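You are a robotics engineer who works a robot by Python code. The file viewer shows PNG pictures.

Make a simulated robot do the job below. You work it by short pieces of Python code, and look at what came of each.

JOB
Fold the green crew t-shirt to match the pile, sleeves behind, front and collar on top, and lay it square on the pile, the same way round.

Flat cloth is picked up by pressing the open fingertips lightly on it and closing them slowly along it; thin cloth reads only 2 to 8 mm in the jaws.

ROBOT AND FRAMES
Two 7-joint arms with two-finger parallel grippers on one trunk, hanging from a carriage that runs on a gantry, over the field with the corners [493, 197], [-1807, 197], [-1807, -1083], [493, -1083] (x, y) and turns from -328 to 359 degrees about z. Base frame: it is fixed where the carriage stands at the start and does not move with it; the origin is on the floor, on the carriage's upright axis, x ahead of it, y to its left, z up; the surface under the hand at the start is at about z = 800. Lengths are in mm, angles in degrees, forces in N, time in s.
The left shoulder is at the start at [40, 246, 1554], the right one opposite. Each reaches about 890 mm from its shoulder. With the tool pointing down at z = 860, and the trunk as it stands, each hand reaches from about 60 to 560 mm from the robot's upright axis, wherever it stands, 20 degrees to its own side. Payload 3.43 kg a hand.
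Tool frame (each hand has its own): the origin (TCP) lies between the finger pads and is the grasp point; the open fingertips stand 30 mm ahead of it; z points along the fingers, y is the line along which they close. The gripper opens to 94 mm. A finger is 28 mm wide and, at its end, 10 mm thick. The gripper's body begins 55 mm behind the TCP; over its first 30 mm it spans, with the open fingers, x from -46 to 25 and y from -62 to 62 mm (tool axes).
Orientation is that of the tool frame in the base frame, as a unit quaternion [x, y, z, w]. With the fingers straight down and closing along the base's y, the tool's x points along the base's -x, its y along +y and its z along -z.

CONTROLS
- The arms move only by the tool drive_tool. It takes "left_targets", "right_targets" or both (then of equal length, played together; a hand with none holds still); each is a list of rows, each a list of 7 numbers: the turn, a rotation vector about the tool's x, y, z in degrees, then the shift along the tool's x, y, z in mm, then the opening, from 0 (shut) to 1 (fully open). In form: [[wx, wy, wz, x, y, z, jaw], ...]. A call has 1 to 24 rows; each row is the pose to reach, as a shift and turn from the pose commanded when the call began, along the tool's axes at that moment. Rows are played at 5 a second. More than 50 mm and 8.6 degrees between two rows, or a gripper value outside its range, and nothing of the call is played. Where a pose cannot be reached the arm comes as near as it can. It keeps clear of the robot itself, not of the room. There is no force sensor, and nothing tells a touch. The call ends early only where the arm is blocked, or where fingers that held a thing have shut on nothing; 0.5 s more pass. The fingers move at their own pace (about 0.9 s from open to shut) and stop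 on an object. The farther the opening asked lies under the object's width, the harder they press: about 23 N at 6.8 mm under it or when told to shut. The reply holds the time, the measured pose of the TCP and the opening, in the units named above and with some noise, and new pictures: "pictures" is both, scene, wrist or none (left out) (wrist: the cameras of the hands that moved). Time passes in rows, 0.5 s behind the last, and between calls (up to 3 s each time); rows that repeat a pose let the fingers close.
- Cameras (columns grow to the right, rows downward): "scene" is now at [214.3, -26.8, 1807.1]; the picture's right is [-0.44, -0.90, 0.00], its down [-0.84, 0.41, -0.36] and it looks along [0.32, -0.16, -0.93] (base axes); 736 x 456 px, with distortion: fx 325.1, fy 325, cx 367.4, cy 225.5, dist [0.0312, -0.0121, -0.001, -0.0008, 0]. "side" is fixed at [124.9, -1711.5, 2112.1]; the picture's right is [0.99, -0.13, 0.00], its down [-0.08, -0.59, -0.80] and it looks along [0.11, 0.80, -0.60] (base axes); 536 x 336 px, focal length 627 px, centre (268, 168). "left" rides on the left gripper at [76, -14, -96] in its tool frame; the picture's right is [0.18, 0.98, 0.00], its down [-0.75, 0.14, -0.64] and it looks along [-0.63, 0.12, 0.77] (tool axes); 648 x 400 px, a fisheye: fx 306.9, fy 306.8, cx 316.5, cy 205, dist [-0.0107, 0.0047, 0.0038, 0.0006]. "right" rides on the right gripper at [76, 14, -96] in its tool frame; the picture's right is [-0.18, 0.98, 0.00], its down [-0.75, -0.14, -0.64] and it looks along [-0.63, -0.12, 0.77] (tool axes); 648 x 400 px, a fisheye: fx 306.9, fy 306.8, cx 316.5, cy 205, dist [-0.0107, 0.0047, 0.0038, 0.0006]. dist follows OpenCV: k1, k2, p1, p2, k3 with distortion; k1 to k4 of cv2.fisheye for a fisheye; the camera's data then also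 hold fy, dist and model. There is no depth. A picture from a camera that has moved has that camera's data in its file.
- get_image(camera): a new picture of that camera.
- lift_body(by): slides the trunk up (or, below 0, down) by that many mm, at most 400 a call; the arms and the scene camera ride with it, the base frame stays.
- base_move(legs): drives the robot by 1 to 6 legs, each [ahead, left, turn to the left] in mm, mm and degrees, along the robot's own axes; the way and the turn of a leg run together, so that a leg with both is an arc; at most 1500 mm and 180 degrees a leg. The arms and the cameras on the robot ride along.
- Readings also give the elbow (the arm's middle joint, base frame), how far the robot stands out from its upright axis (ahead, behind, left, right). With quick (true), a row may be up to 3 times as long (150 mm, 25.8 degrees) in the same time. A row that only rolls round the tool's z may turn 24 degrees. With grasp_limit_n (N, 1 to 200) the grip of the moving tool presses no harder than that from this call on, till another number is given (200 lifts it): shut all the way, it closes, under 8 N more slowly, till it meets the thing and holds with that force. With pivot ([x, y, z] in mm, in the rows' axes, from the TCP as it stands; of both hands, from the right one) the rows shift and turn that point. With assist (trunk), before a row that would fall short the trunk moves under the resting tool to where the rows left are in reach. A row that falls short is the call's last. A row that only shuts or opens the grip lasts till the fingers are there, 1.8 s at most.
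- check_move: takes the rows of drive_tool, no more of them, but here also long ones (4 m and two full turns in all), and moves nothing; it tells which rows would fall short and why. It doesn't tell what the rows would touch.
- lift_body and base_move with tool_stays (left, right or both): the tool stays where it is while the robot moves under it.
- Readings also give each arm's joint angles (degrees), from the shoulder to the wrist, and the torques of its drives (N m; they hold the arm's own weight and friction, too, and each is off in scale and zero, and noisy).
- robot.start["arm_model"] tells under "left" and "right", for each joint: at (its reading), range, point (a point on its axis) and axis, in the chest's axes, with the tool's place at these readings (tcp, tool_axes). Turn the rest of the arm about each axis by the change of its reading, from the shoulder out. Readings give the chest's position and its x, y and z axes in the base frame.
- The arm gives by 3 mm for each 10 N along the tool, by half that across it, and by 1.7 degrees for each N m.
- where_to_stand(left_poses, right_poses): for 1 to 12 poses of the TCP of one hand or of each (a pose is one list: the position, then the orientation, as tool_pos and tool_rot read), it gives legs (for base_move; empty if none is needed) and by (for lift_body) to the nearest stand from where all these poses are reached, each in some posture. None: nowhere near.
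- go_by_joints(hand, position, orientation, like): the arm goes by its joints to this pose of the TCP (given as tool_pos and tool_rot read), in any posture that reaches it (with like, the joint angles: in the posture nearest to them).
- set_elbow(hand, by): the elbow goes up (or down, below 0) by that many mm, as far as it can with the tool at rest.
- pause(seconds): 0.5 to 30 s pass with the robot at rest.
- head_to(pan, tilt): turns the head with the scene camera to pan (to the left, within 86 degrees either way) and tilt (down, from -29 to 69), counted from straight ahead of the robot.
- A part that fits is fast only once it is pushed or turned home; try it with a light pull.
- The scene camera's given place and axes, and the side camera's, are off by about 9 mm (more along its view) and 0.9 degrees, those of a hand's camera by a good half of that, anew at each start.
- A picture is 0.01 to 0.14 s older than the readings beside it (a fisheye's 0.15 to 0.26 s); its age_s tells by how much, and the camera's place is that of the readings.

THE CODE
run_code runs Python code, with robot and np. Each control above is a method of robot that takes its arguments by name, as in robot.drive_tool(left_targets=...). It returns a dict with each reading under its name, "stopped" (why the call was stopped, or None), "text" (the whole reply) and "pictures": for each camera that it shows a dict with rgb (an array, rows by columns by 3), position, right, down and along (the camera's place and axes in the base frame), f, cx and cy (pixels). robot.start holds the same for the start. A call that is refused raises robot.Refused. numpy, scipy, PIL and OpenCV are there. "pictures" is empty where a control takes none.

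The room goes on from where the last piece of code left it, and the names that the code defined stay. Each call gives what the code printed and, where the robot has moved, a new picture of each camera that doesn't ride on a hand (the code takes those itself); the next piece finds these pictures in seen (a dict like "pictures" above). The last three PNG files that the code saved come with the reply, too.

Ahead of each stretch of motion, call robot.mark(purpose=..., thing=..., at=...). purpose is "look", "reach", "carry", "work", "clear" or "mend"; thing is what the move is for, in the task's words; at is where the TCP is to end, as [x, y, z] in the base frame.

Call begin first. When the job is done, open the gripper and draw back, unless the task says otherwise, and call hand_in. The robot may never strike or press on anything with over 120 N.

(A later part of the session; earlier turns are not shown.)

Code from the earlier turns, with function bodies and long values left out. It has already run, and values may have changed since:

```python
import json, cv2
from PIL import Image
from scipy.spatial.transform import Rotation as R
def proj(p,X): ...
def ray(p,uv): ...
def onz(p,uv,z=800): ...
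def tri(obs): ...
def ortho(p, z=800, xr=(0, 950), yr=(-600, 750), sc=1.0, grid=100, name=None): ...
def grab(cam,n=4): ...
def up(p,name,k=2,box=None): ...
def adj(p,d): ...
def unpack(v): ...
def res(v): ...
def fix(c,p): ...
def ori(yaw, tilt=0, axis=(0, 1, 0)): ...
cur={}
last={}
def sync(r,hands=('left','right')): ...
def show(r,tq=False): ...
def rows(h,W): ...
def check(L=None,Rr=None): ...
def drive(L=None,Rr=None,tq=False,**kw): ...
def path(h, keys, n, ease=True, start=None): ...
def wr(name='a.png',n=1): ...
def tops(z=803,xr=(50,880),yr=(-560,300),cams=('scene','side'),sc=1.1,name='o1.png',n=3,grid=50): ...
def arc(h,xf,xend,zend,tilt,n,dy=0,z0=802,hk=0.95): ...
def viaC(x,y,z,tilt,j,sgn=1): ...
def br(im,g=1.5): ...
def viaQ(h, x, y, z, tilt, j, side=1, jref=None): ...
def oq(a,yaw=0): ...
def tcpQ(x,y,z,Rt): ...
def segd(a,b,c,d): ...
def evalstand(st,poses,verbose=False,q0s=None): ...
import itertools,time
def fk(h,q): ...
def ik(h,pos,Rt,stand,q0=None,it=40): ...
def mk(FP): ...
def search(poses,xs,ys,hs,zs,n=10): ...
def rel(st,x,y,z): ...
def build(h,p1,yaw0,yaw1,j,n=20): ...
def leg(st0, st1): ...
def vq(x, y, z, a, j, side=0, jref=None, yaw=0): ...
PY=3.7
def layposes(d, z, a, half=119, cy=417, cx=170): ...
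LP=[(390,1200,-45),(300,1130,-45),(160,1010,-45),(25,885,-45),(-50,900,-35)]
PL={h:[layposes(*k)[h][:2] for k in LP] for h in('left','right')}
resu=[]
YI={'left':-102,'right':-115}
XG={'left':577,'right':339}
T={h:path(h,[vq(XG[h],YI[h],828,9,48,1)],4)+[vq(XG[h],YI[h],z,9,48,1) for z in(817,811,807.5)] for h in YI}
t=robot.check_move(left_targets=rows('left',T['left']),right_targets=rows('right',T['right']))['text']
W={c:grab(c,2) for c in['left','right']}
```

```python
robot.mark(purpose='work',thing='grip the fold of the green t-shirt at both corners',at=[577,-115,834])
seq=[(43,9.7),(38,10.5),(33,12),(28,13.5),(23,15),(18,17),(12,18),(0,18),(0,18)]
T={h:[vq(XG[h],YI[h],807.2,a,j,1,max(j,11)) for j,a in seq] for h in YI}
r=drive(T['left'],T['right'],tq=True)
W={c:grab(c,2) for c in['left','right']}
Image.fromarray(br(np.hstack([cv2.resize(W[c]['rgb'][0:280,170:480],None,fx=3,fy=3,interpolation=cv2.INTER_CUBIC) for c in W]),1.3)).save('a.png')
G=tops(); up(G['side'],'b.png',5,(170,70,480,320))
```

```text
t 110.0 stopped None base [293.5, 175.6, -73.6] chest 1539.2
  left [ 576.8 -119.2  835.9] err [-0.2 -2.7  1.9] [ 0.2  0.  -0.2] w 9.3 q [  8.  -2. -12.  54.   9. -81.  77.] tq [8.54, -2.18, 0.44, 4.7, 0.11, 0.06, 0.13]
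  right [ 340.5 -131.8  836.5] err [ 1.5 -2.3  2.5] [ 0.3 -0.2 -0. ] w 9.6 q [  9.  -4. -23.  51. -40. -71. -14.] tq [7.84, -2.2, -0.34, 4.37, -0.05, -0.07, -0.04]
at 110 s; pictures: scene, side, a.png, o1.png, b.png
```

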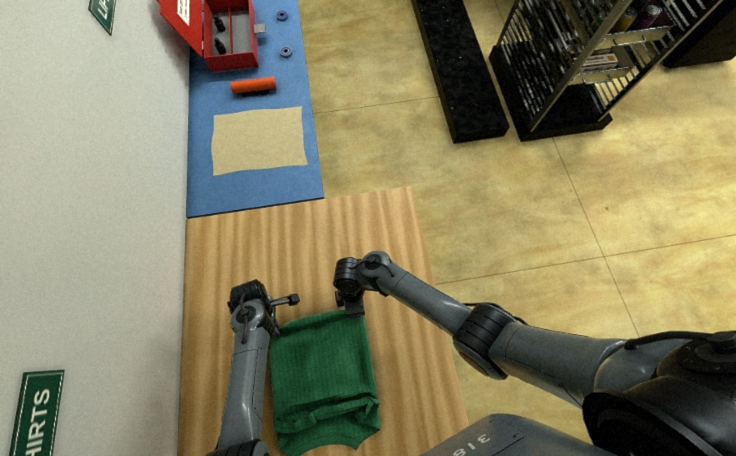

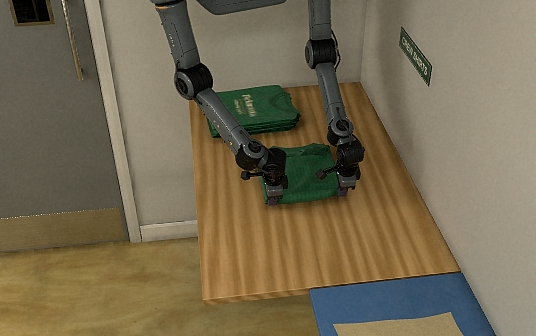

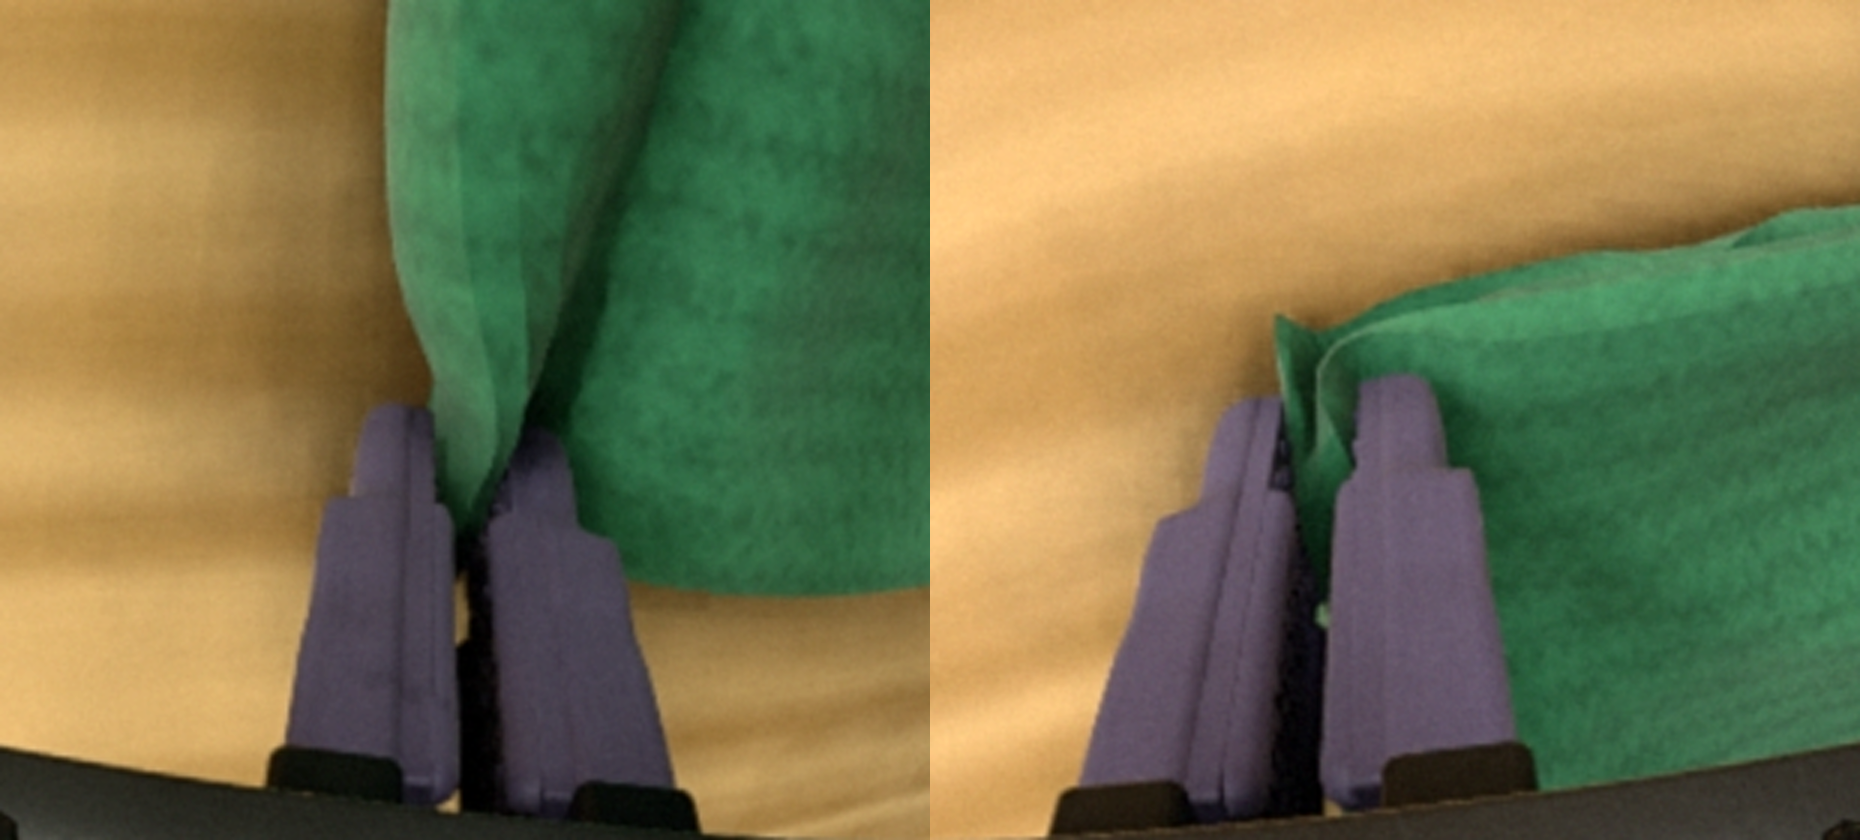

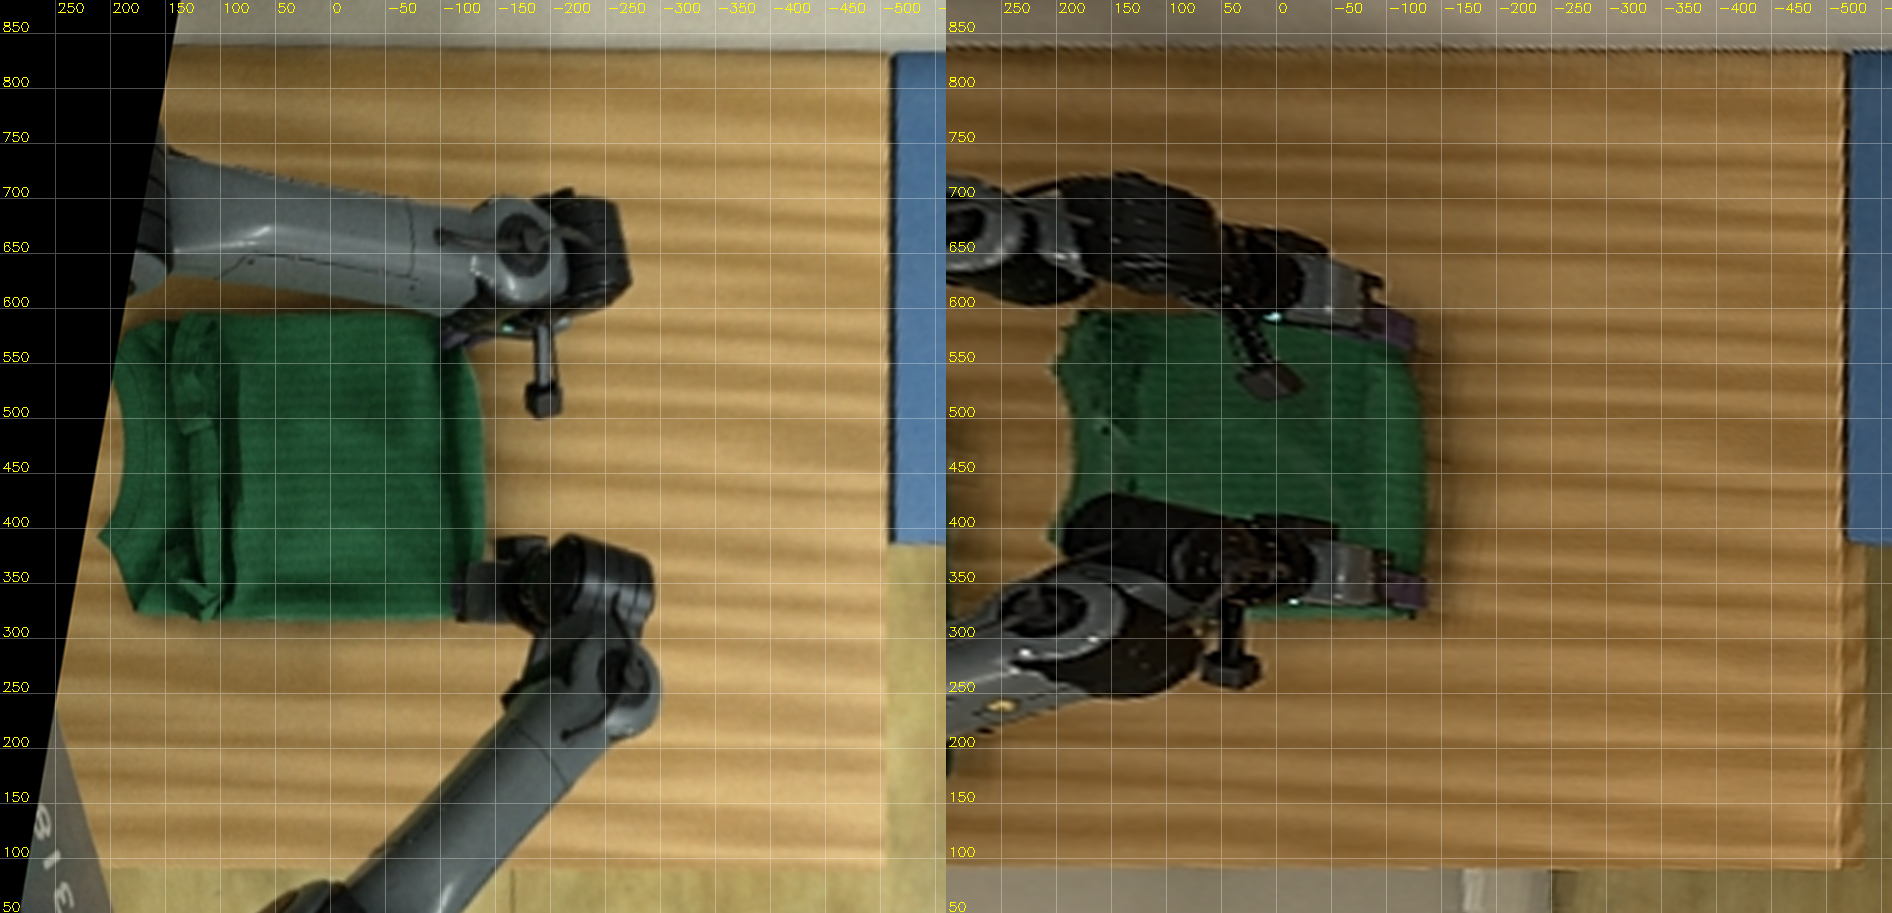

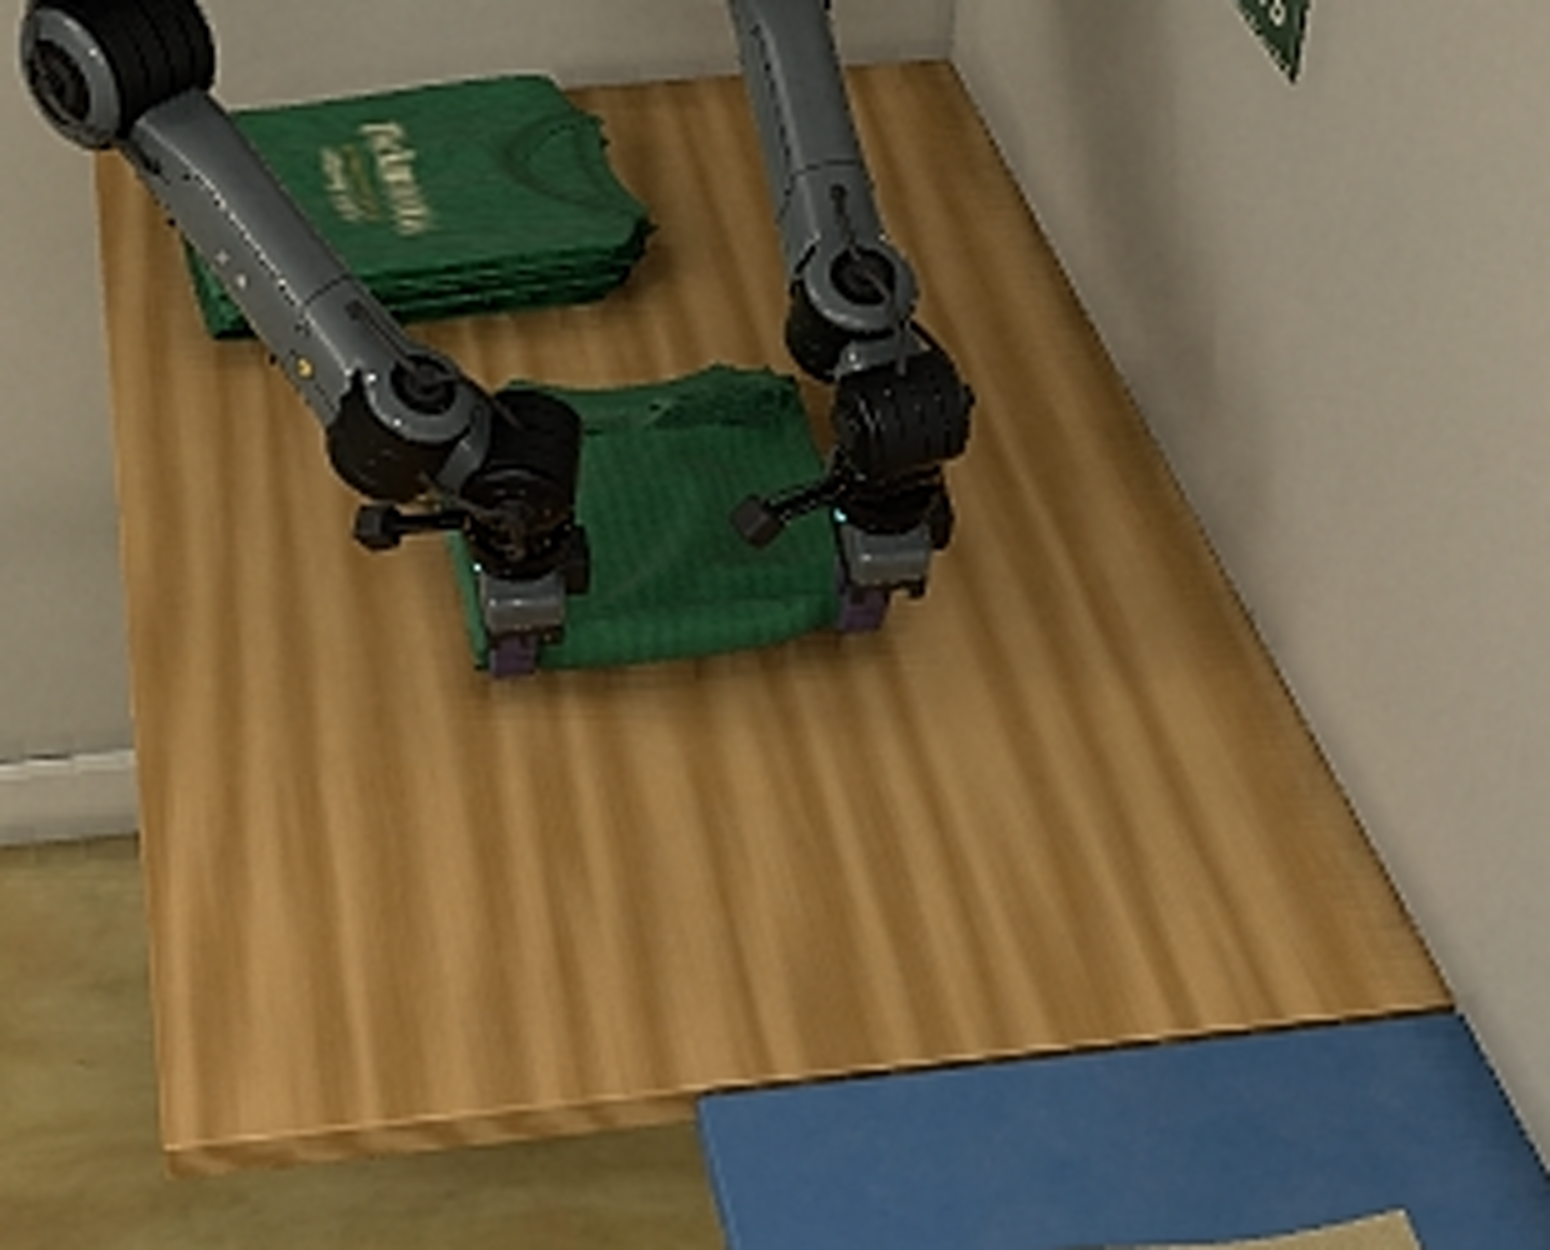

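```python
ST3=(-90,185,22)
def tf(pose,sa,sb):
    # pose as seen from stand sa, carried over to stand sb
    Rz=R.from_euler('z',sb[2]-sa[2],degrees=True); return (Rz.apply(pose[0]-[sa[0],sa[1],0])+[sb[0],sb[1],0],Rz*pose[1],pose[2])
b=last['robot x, y, heading']
tg={'left':tf(layposes(385,1200,-45,118.5)['left'],ST3,b),'right':tf(layposes(385,1210,-45,118.5)['right'],ST3,b)}
T={}
for h in tg:
    q1=tg[h][0]+tg[h][1].apply([0,0,30]); q0=cur[h][0]+cur[h][1].apply([0,0,30]); print(h,q0,q1)
    k1=q0+(q1-q0)*[0.1,0.1,0.25]; k2=q0+(q1-q0)*[0.5,0.5,0.72]
    T[h]=path(h,[vq(*k1,4,0),vq(*k2,-22,0),tg[h]],20)
t=robot.check_move(left_targets=rows('left',T['left']),right_targets=rows('right',T['right']))['text']; print(t)
robot.mark(purpose='carry',thing='the folded green t-shirt, to the pile',at=[175,535,905])
if 'every row' in t: r=drive(T['left'],T['right']); print(r['left_elbow'],r['stands out'])
W=wr(); G={c:fix(c,grab(c,2)) for c in('side','scene')}; up(G['side'],'b.png',4,(170,0,480,320))
```

```text
left [ 577.  -107.2  805.5] [ 604.7 -494.5 1200. ]
right [ 339.  -120.2  805.5] [ 367.8 -486.7 1210. ]
every row is in reach
t 114.7 stopped None base [293.5, 175.6, -73.6] chest 1539.4
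  left [ 604.4 -473.4 1220.2] err [-1.  -0.1 -1. ] [-0.1 -0.   0. ] w 7.4 q [ 30. -14.   3.  78.  -0. -65.  71.]
  right [ 369.  -465.9 1230.5] err [ 0.5 -0.4 -0.7] [ 0.1 -0.   0. ] w 7.7 q [ 44.  17. -47.  89. -37. -85.   7.]
[516.0, 1.0, 1270.0] [750.0, 90.0, 320.0, 410.0]
at 117 s; pictures: scene, side, a.png, b.png
```

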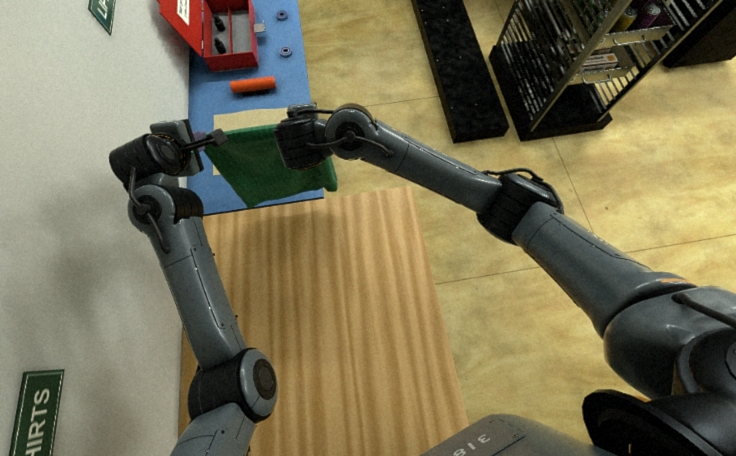

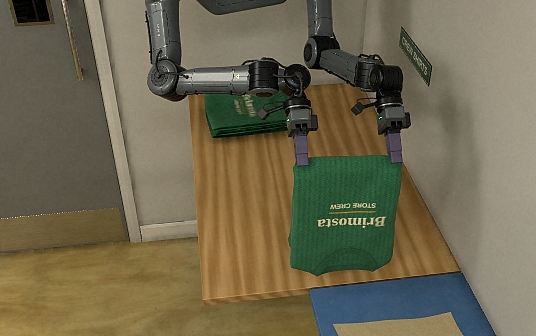

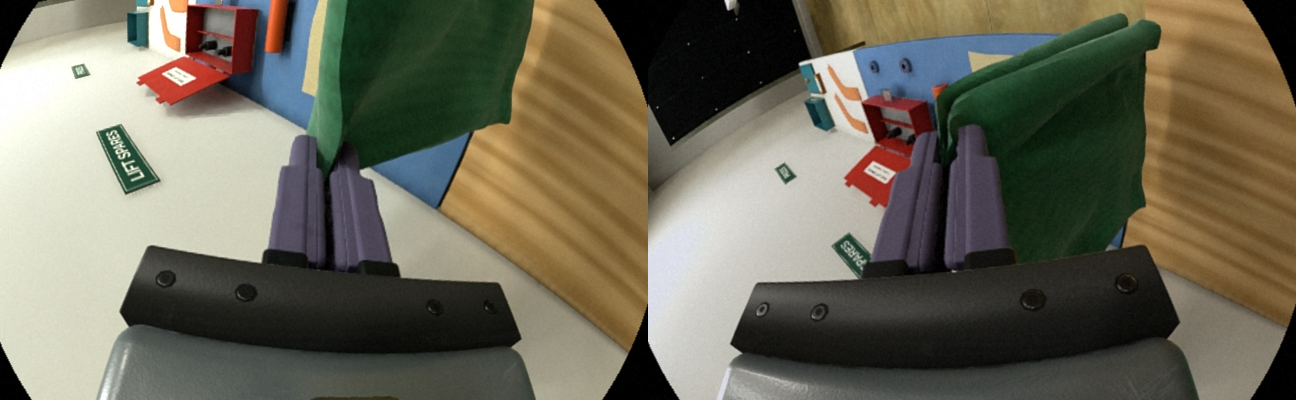

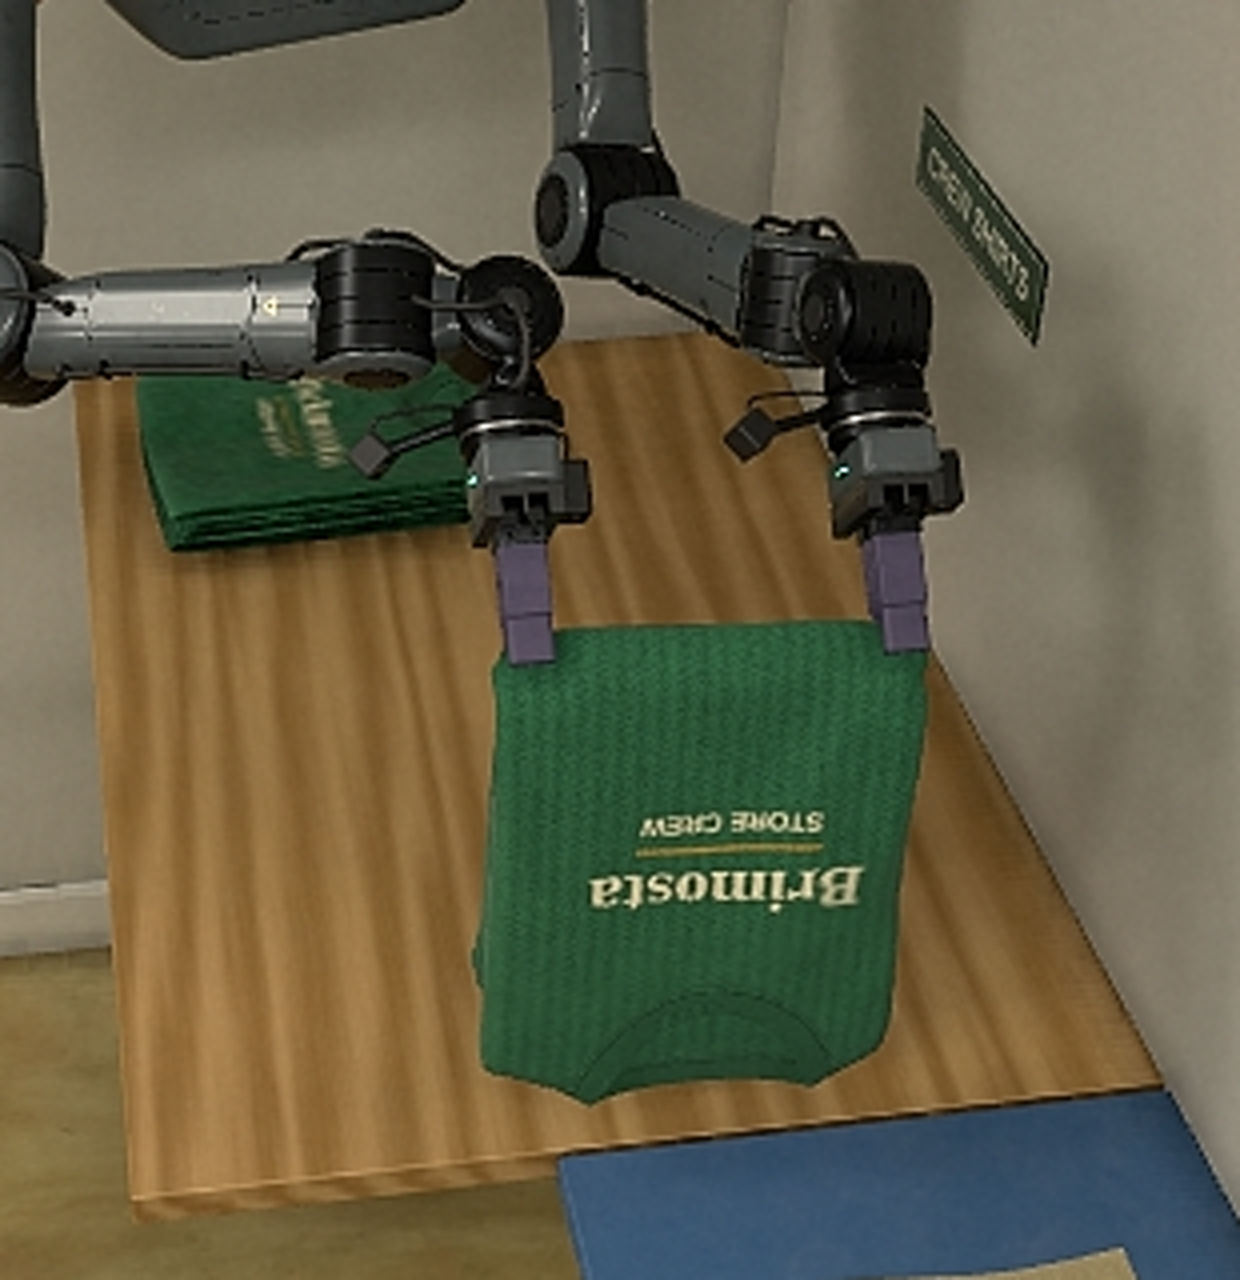

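```python
p=fix('side',grab('side',4))
zs=np.arange(1260,820,-0.5); xs=np.arange(300,680,0.5); X,Z=np.meshgrid(xs,zs); Y=-503+(X-486)*(-7.8/237)
uv=proj(p,np.stack([X,Y,Z],-1)).astype(np.float32); im=br(cv2.remap(p['rgb'],uv[...,0],uv[...,1],cv2.INTER_CUBIC),1.3)
for z in range(850,1260,50): cv2.line(im,(0,(1260-z)*2),(760,(1260-z)*2),(200,200,200),1); cv2.putText(im,str(z),(2,(1260-z)*2-2),0,.45,(255,255,0))
for x in range(350,680,50): cv2.line(im,((x-300)*2,0),((x-300)*2,880),(200,200,200),1); cv2.putText(im,str(x),((x-300)*2+2,12),0,.45,(255,255,0))
Image.fromarray(im).save('o1.png')
way=[tuple(last['robot x, y, heading']),(120,160,-54),(-10,170,-20),ST3]
legs=[leg(way[i],way[i+1]) for i in range(3)]; print(legs)
for i,lg in enumerate(legs):
    for t in(0.25,0.5,0.75,1):
        th=np.radians(lg[2]*t); V=np.array([[np.sin(th),-(1-np.cos(th))],[1-np.cos(th),np.sin(th)]])/np.radians(lg[2]); d=V@lg[:2]
        o=rel(way[i],d[0],d[1],0); stt=(o[0],o[1],way[i][2]+lg[2]*t)
        print(np.round(stt),tf(cur['left'],way[0],stt)[0],tf(cur['right'],way[0],stt)[0])
```

```text
[[-62.91033158989482, -163.357168904765, 19.599999999999994], [-111.46910240117343, -71.29101398165179, 34.0], [-81.53942349917837, 16.766792610042206, 42.0]]
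[250. 177. -69.] [ 616.  -442.6 1221.2] [ 379.3 -455.  1231.2]
[206. 175. -64.] [ 623.9 -411.1 1221.2] [ 389.1 -443.7 1231.2]
[163. 169. -59.] [ 629.1 -379.1 1221.2] [ 398.  -431.6 1231.2]
[120. 160. -54.] [ 631.5 -346.7 1221.2] [ 405.7 -418.7 1231.2]
[ 88. 170. -46.] [ 669.2 -255.8 1221.2] [ 456.5 -360.4 1231.2]
[ 56. 175. -37.] [ 693.  -160.3 1221.2] [ 498.2 -295.2 1231.2]
[ 23. 175. -28.] [ 702.5  -62.3 1221.2] [ 529.7 -224.6 1231.2]
[-10. 170. -20.] [ 697.4   36.  1221.2] [ 550.5 -150.  1231.2]
[-29. 179. -10.] [ 691.4  176.4 1221.2] [ 580.8  -33.3 1231.2]
[-49. 185.   1.] [ 659.8  313.3 1221.2] [ 589.4   87.  1231.2]
[-69. 187.  12.] [ 603.9  442.2 1221.2] [ 575.8  206.9 1231.2]
[-90. 185.  22.] [ 525.4  558.7 1221.2] [ 540.7  322.2 1231.2]
at 117 s; pictures: o1.png
```

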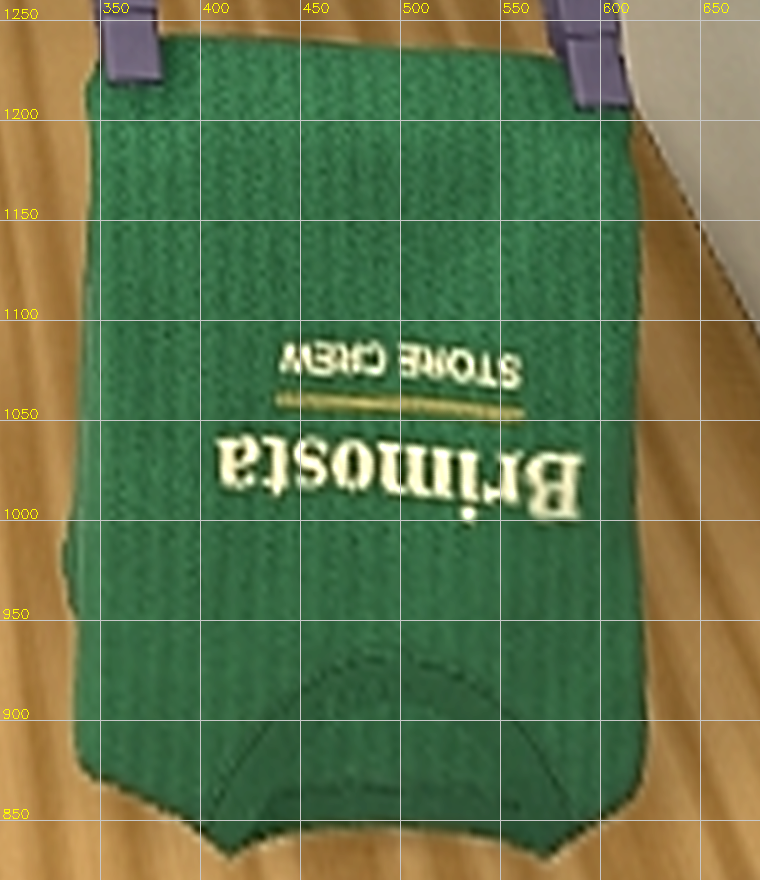

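```python
r=robot.base_move(legs=legs); sync(r); show(r); print(r['left_elbow'],r['stands out'])
W=wr(); G={c:fix(c,grab(c,3)) for c in('side','scene')}; up(G['side'],'b.png',5,(150,0,400,180))
ortho(G['scene'],z=854,xr=(100,700),yr=(200,680),sc=2,grid=50,name='o1.png');
```

```text
t 121.8 stopped None base [-94.4, 186.5, 21.6] chest 1539.4
  left [ 525.6  557.  1220.2] err [0. 0. 0.] [0. 0. 0.] w 7.0 q [ 30. -14.   3.  78.  -0. -65.  71.]
  right [ 538.6  322.3 1230.7] err [0. 0. 0.] [0. 0. 0.] w 7.7 q [ 44.  17. -48.  89. -37. -85.   7.]
[61.0, 427.0, 1270.0] [750.0, 90.0, 320.0, 410.0]
at 124 s; pictures: scene, side, a.png, b.png, o1.png
```

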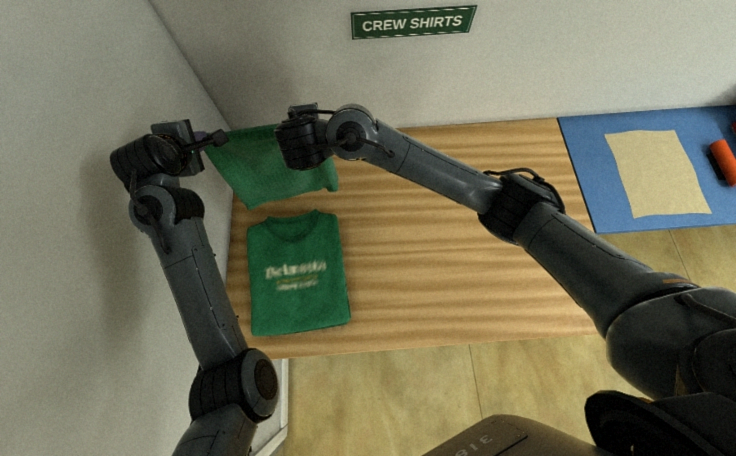

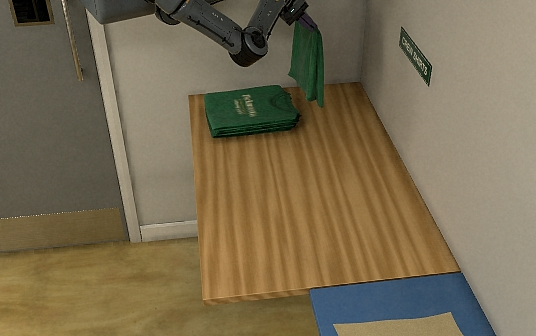

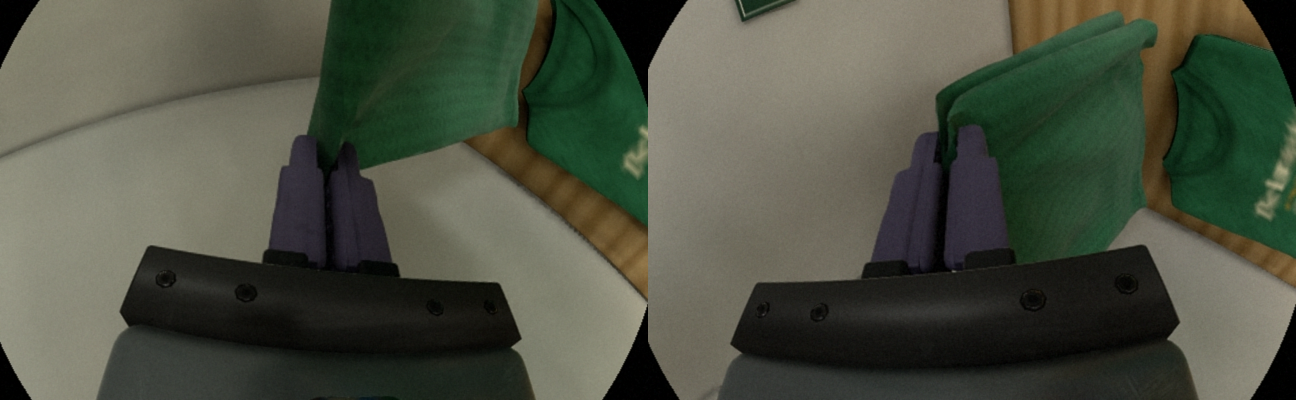

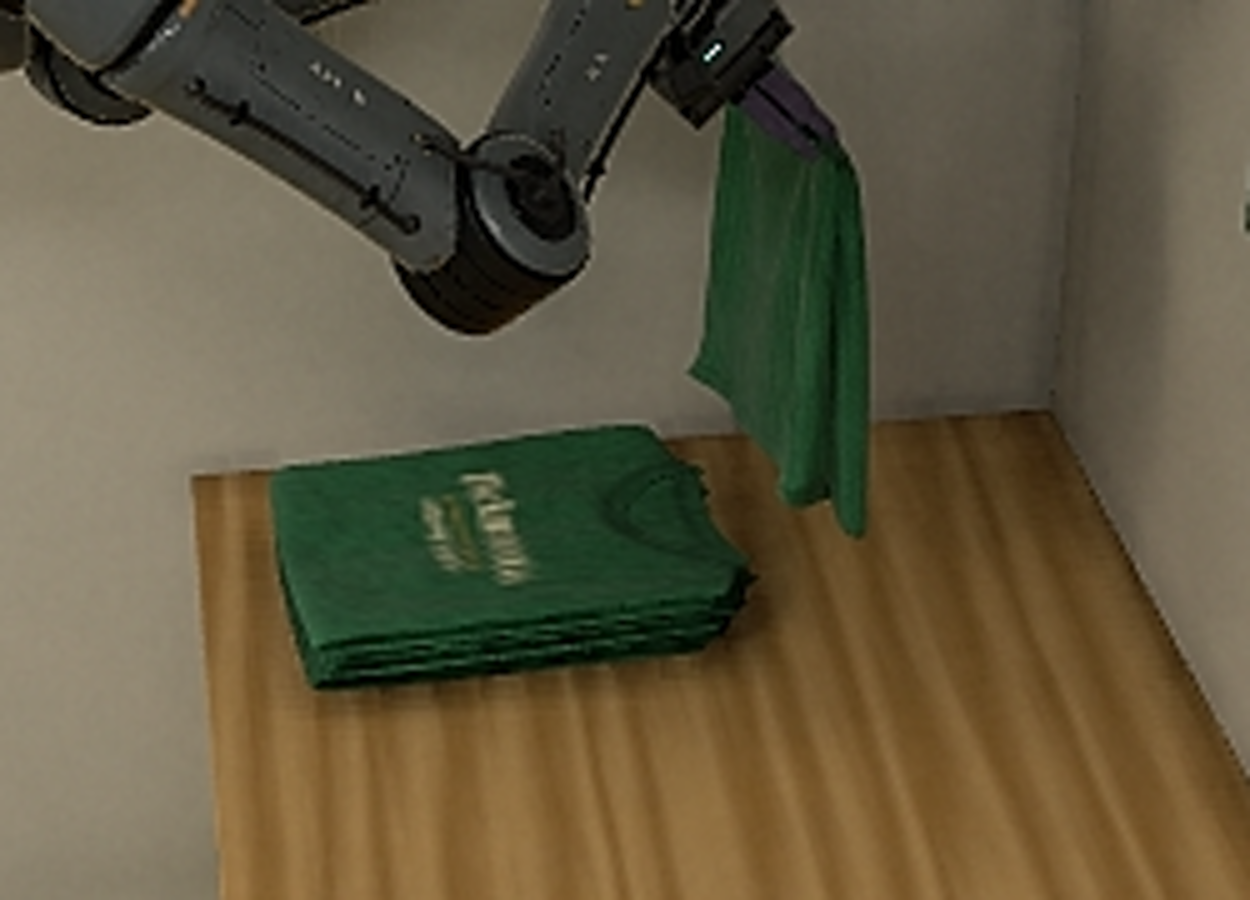

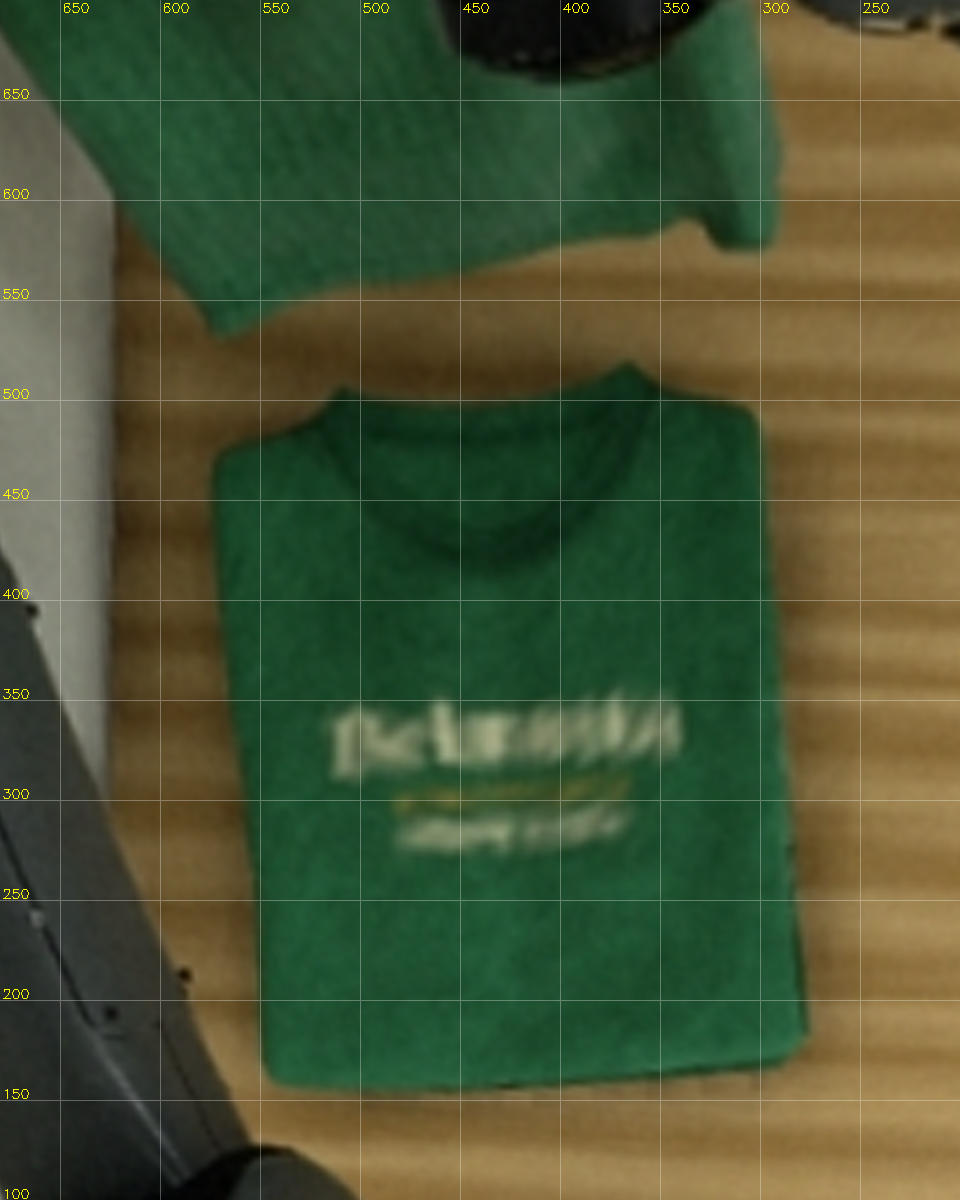

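```python
PILE_SCENE=G['scene']
PY=4.3
def lay(d,z,a,j=0,dl=0,dz=0,lat=0,half=118.5):
    A=layposes(d+dl,z+dz,a,half,414+lat,170)['left']; B=layposes(d,z,a,half,414+lat,170)['right']
    return {'left':(A[0],A[1],j),'right':(B[0],B[1],j)}
K=[lay(352,1168,-45,dl=0,dz=-9),lay(285,1135,-45,dl=2,dz=-8),lay(160,1022,-47,dl=5,dz=-5),lay(62,925,-50,dl=8,dz=-2)]
T={h:path(h,[k[h] for k in K],22) for h in('left','right')}
t=robot.check_move(left_targets=rows('left',T['left']),right_targets=rows('right',T['right']))['text']; print(t)
robot.mark(purpose='carry',thing='the folded green t-shirt, onto the pile',at=[170,534,905])
if 'every row' in t: r=drive(T['left'],T['right']); print(r['left_elbow'],r['stands out'])
W=wr(); G={c:fix(c,grab(c,3)) for c in('side','scene')}; up(G['side'],'b.png',5,(150,0,400,180))
OUT=np.array([[160,546],[156,450],[169,283],[185,277],[495,301],[505,352],[518,365],[499,430],[505,509],[487,523],[472,573],[300,557],[170,549]],float)
def over(p,z,name='o1.png'):
    im=br(ortho(p,z=z,xr=(100,600),yr=(200,660),sc=2,grid=50),1.4)
    cv2.polylines(im,[np.stack([(660-OUT[:,1])*2,(600-OUT[:,0])*2],1).astype(np.int32)],True,(255,60,60),1)
    Image.fromarray(im).save(name); return im
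over(G['scene'],868);
```

```text
every row is in reach
t 128.8 stopped None base [-94.5, 186.5, 21.6] chest 1539.9
  left [207.8 536.1 942.1] err [-0.2  0.4 -0.2] [-0.   0.2 -0.2] w 7.0 q [-21.  -6.  12.  92. -25. -23.  78.]
  right [218.  298.8 944.8] err [0.2 0.  0.5] [-0.   0.3 -0. ] w 7.4 q [  43.    5. -122.   82.   -9.  -91.   53.]
[-221.0, 369.0, 1213.0] [440.0, 120.0, 320.0, 330.0]
at 130 s; pictures: scene, side, a.png, b.png, o1.png
```

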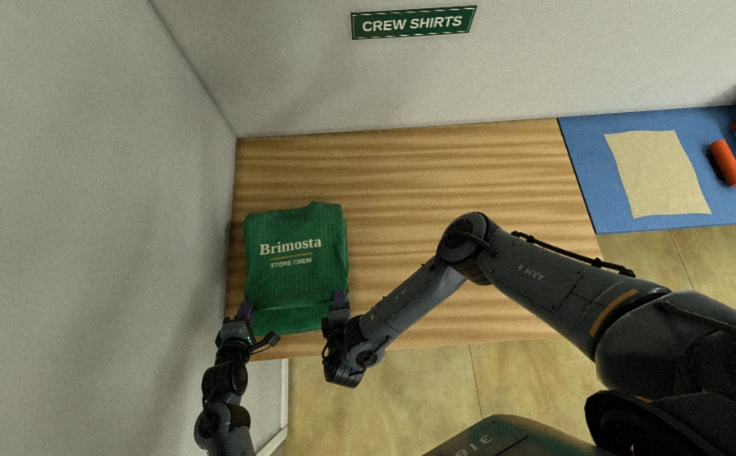

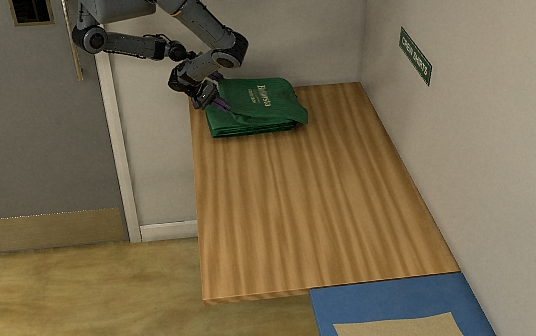

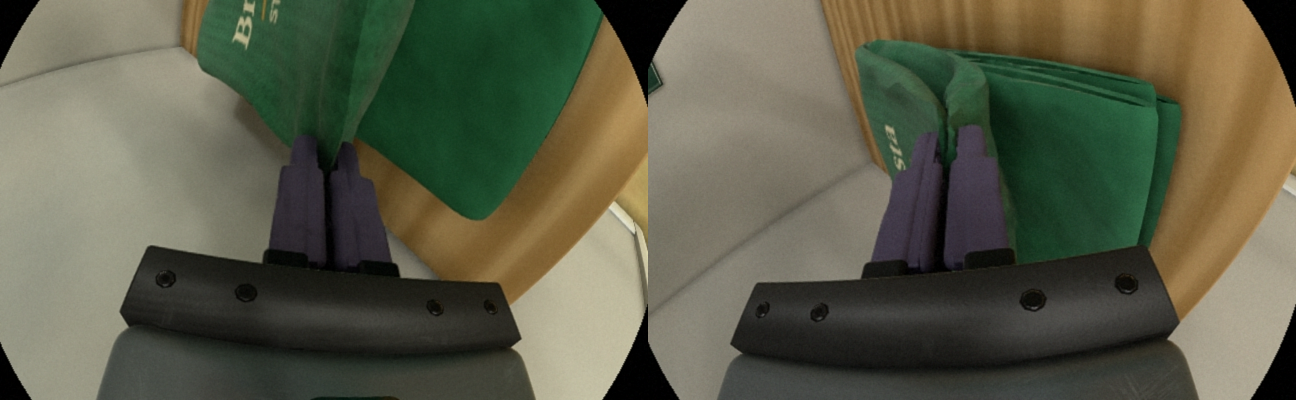

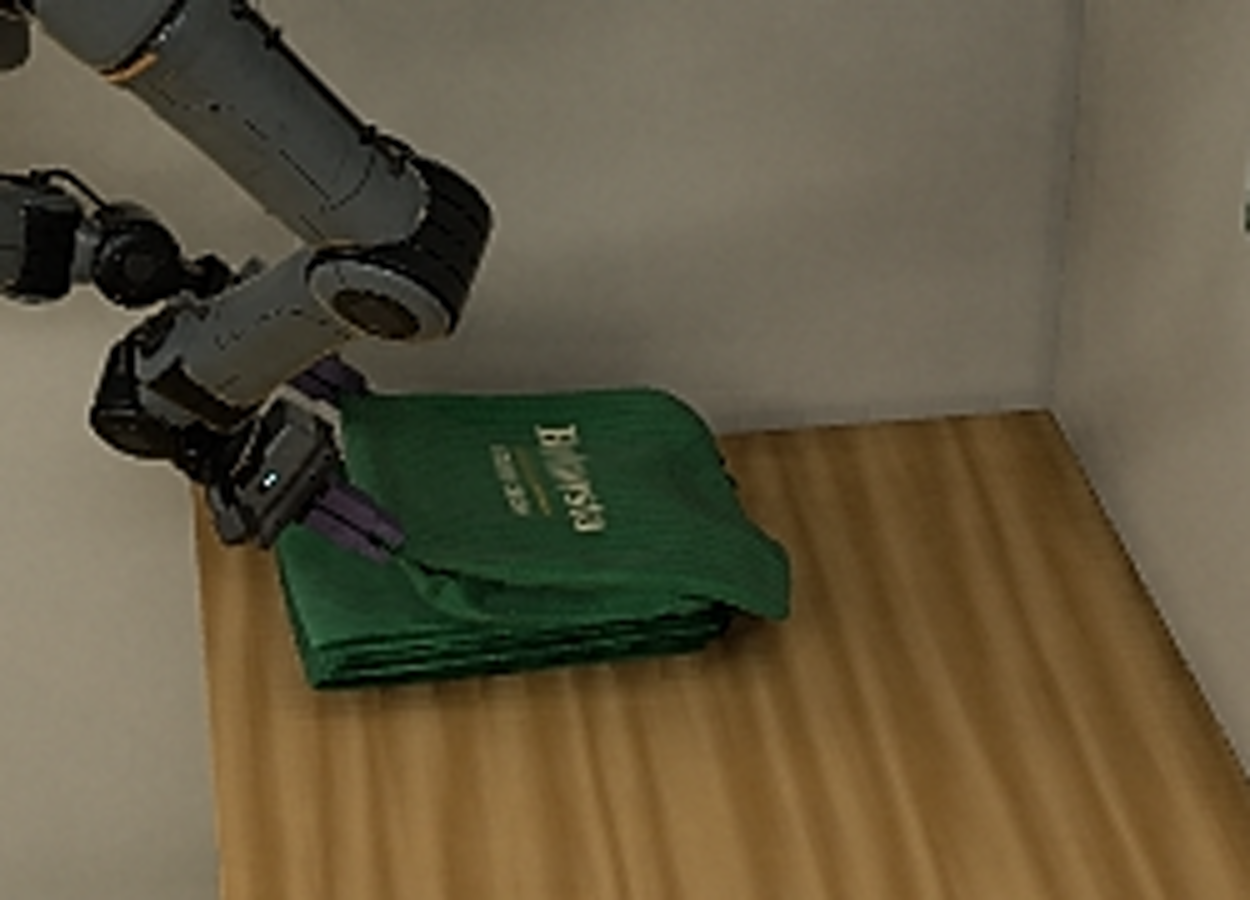

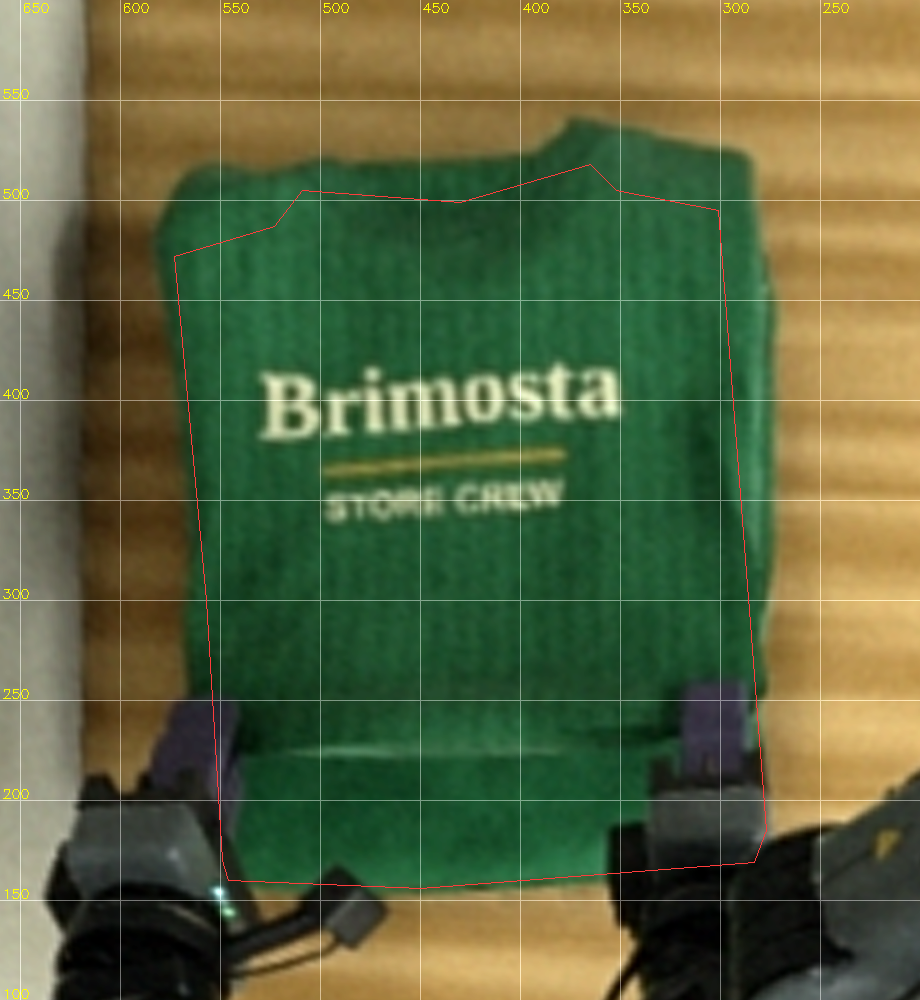

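```python
K=[lay(35,908,-51,dl=8,dz=-1,lat=3),lay(16,886,-52,dl=8,lat=4)]
T={h:path(h,[k[h] for k in K],7) for h in('left','right')}
t=robot.check_move(left_targets=rows('left',T['left']),right_targets=rows('right',T['right']))['text']; print(t)
if 'every row' in t: r=drive(T['left'],T['right']); print(r['left_elbow'],r['stands out'])
W=wr(n=2); G={c:fix(c,grab(c,4)) for c in('side','scene')}; up(G['side'],'b.png',8,(180,55,330,150))
over(G['scene'],875);
```

```text
every row is in reach
t 131.6 stopped None base [-94.5, 186.5, 21.6] chest 1539.9
  left [162.2 536.6 904.7] err [0.7 0.4 0.2] [-0.1  0.3 -0. ] w 7.0 q [-24.  -4.  14.  86. -27. -13.  76.]
  right [171.8 300.  904.6] err [0.5 0.7 0.1] [-0.1  0.2 -0.2] w 7.4 q [  37.   -2. -128.   70.   -6.  -91.   56.]
[-242.0, 372.0, 1218.0] [400.0, 150.0, 340.0, 310.0]
at 132 s; pictures: scene, side, a.png, b.png, o1.png
```

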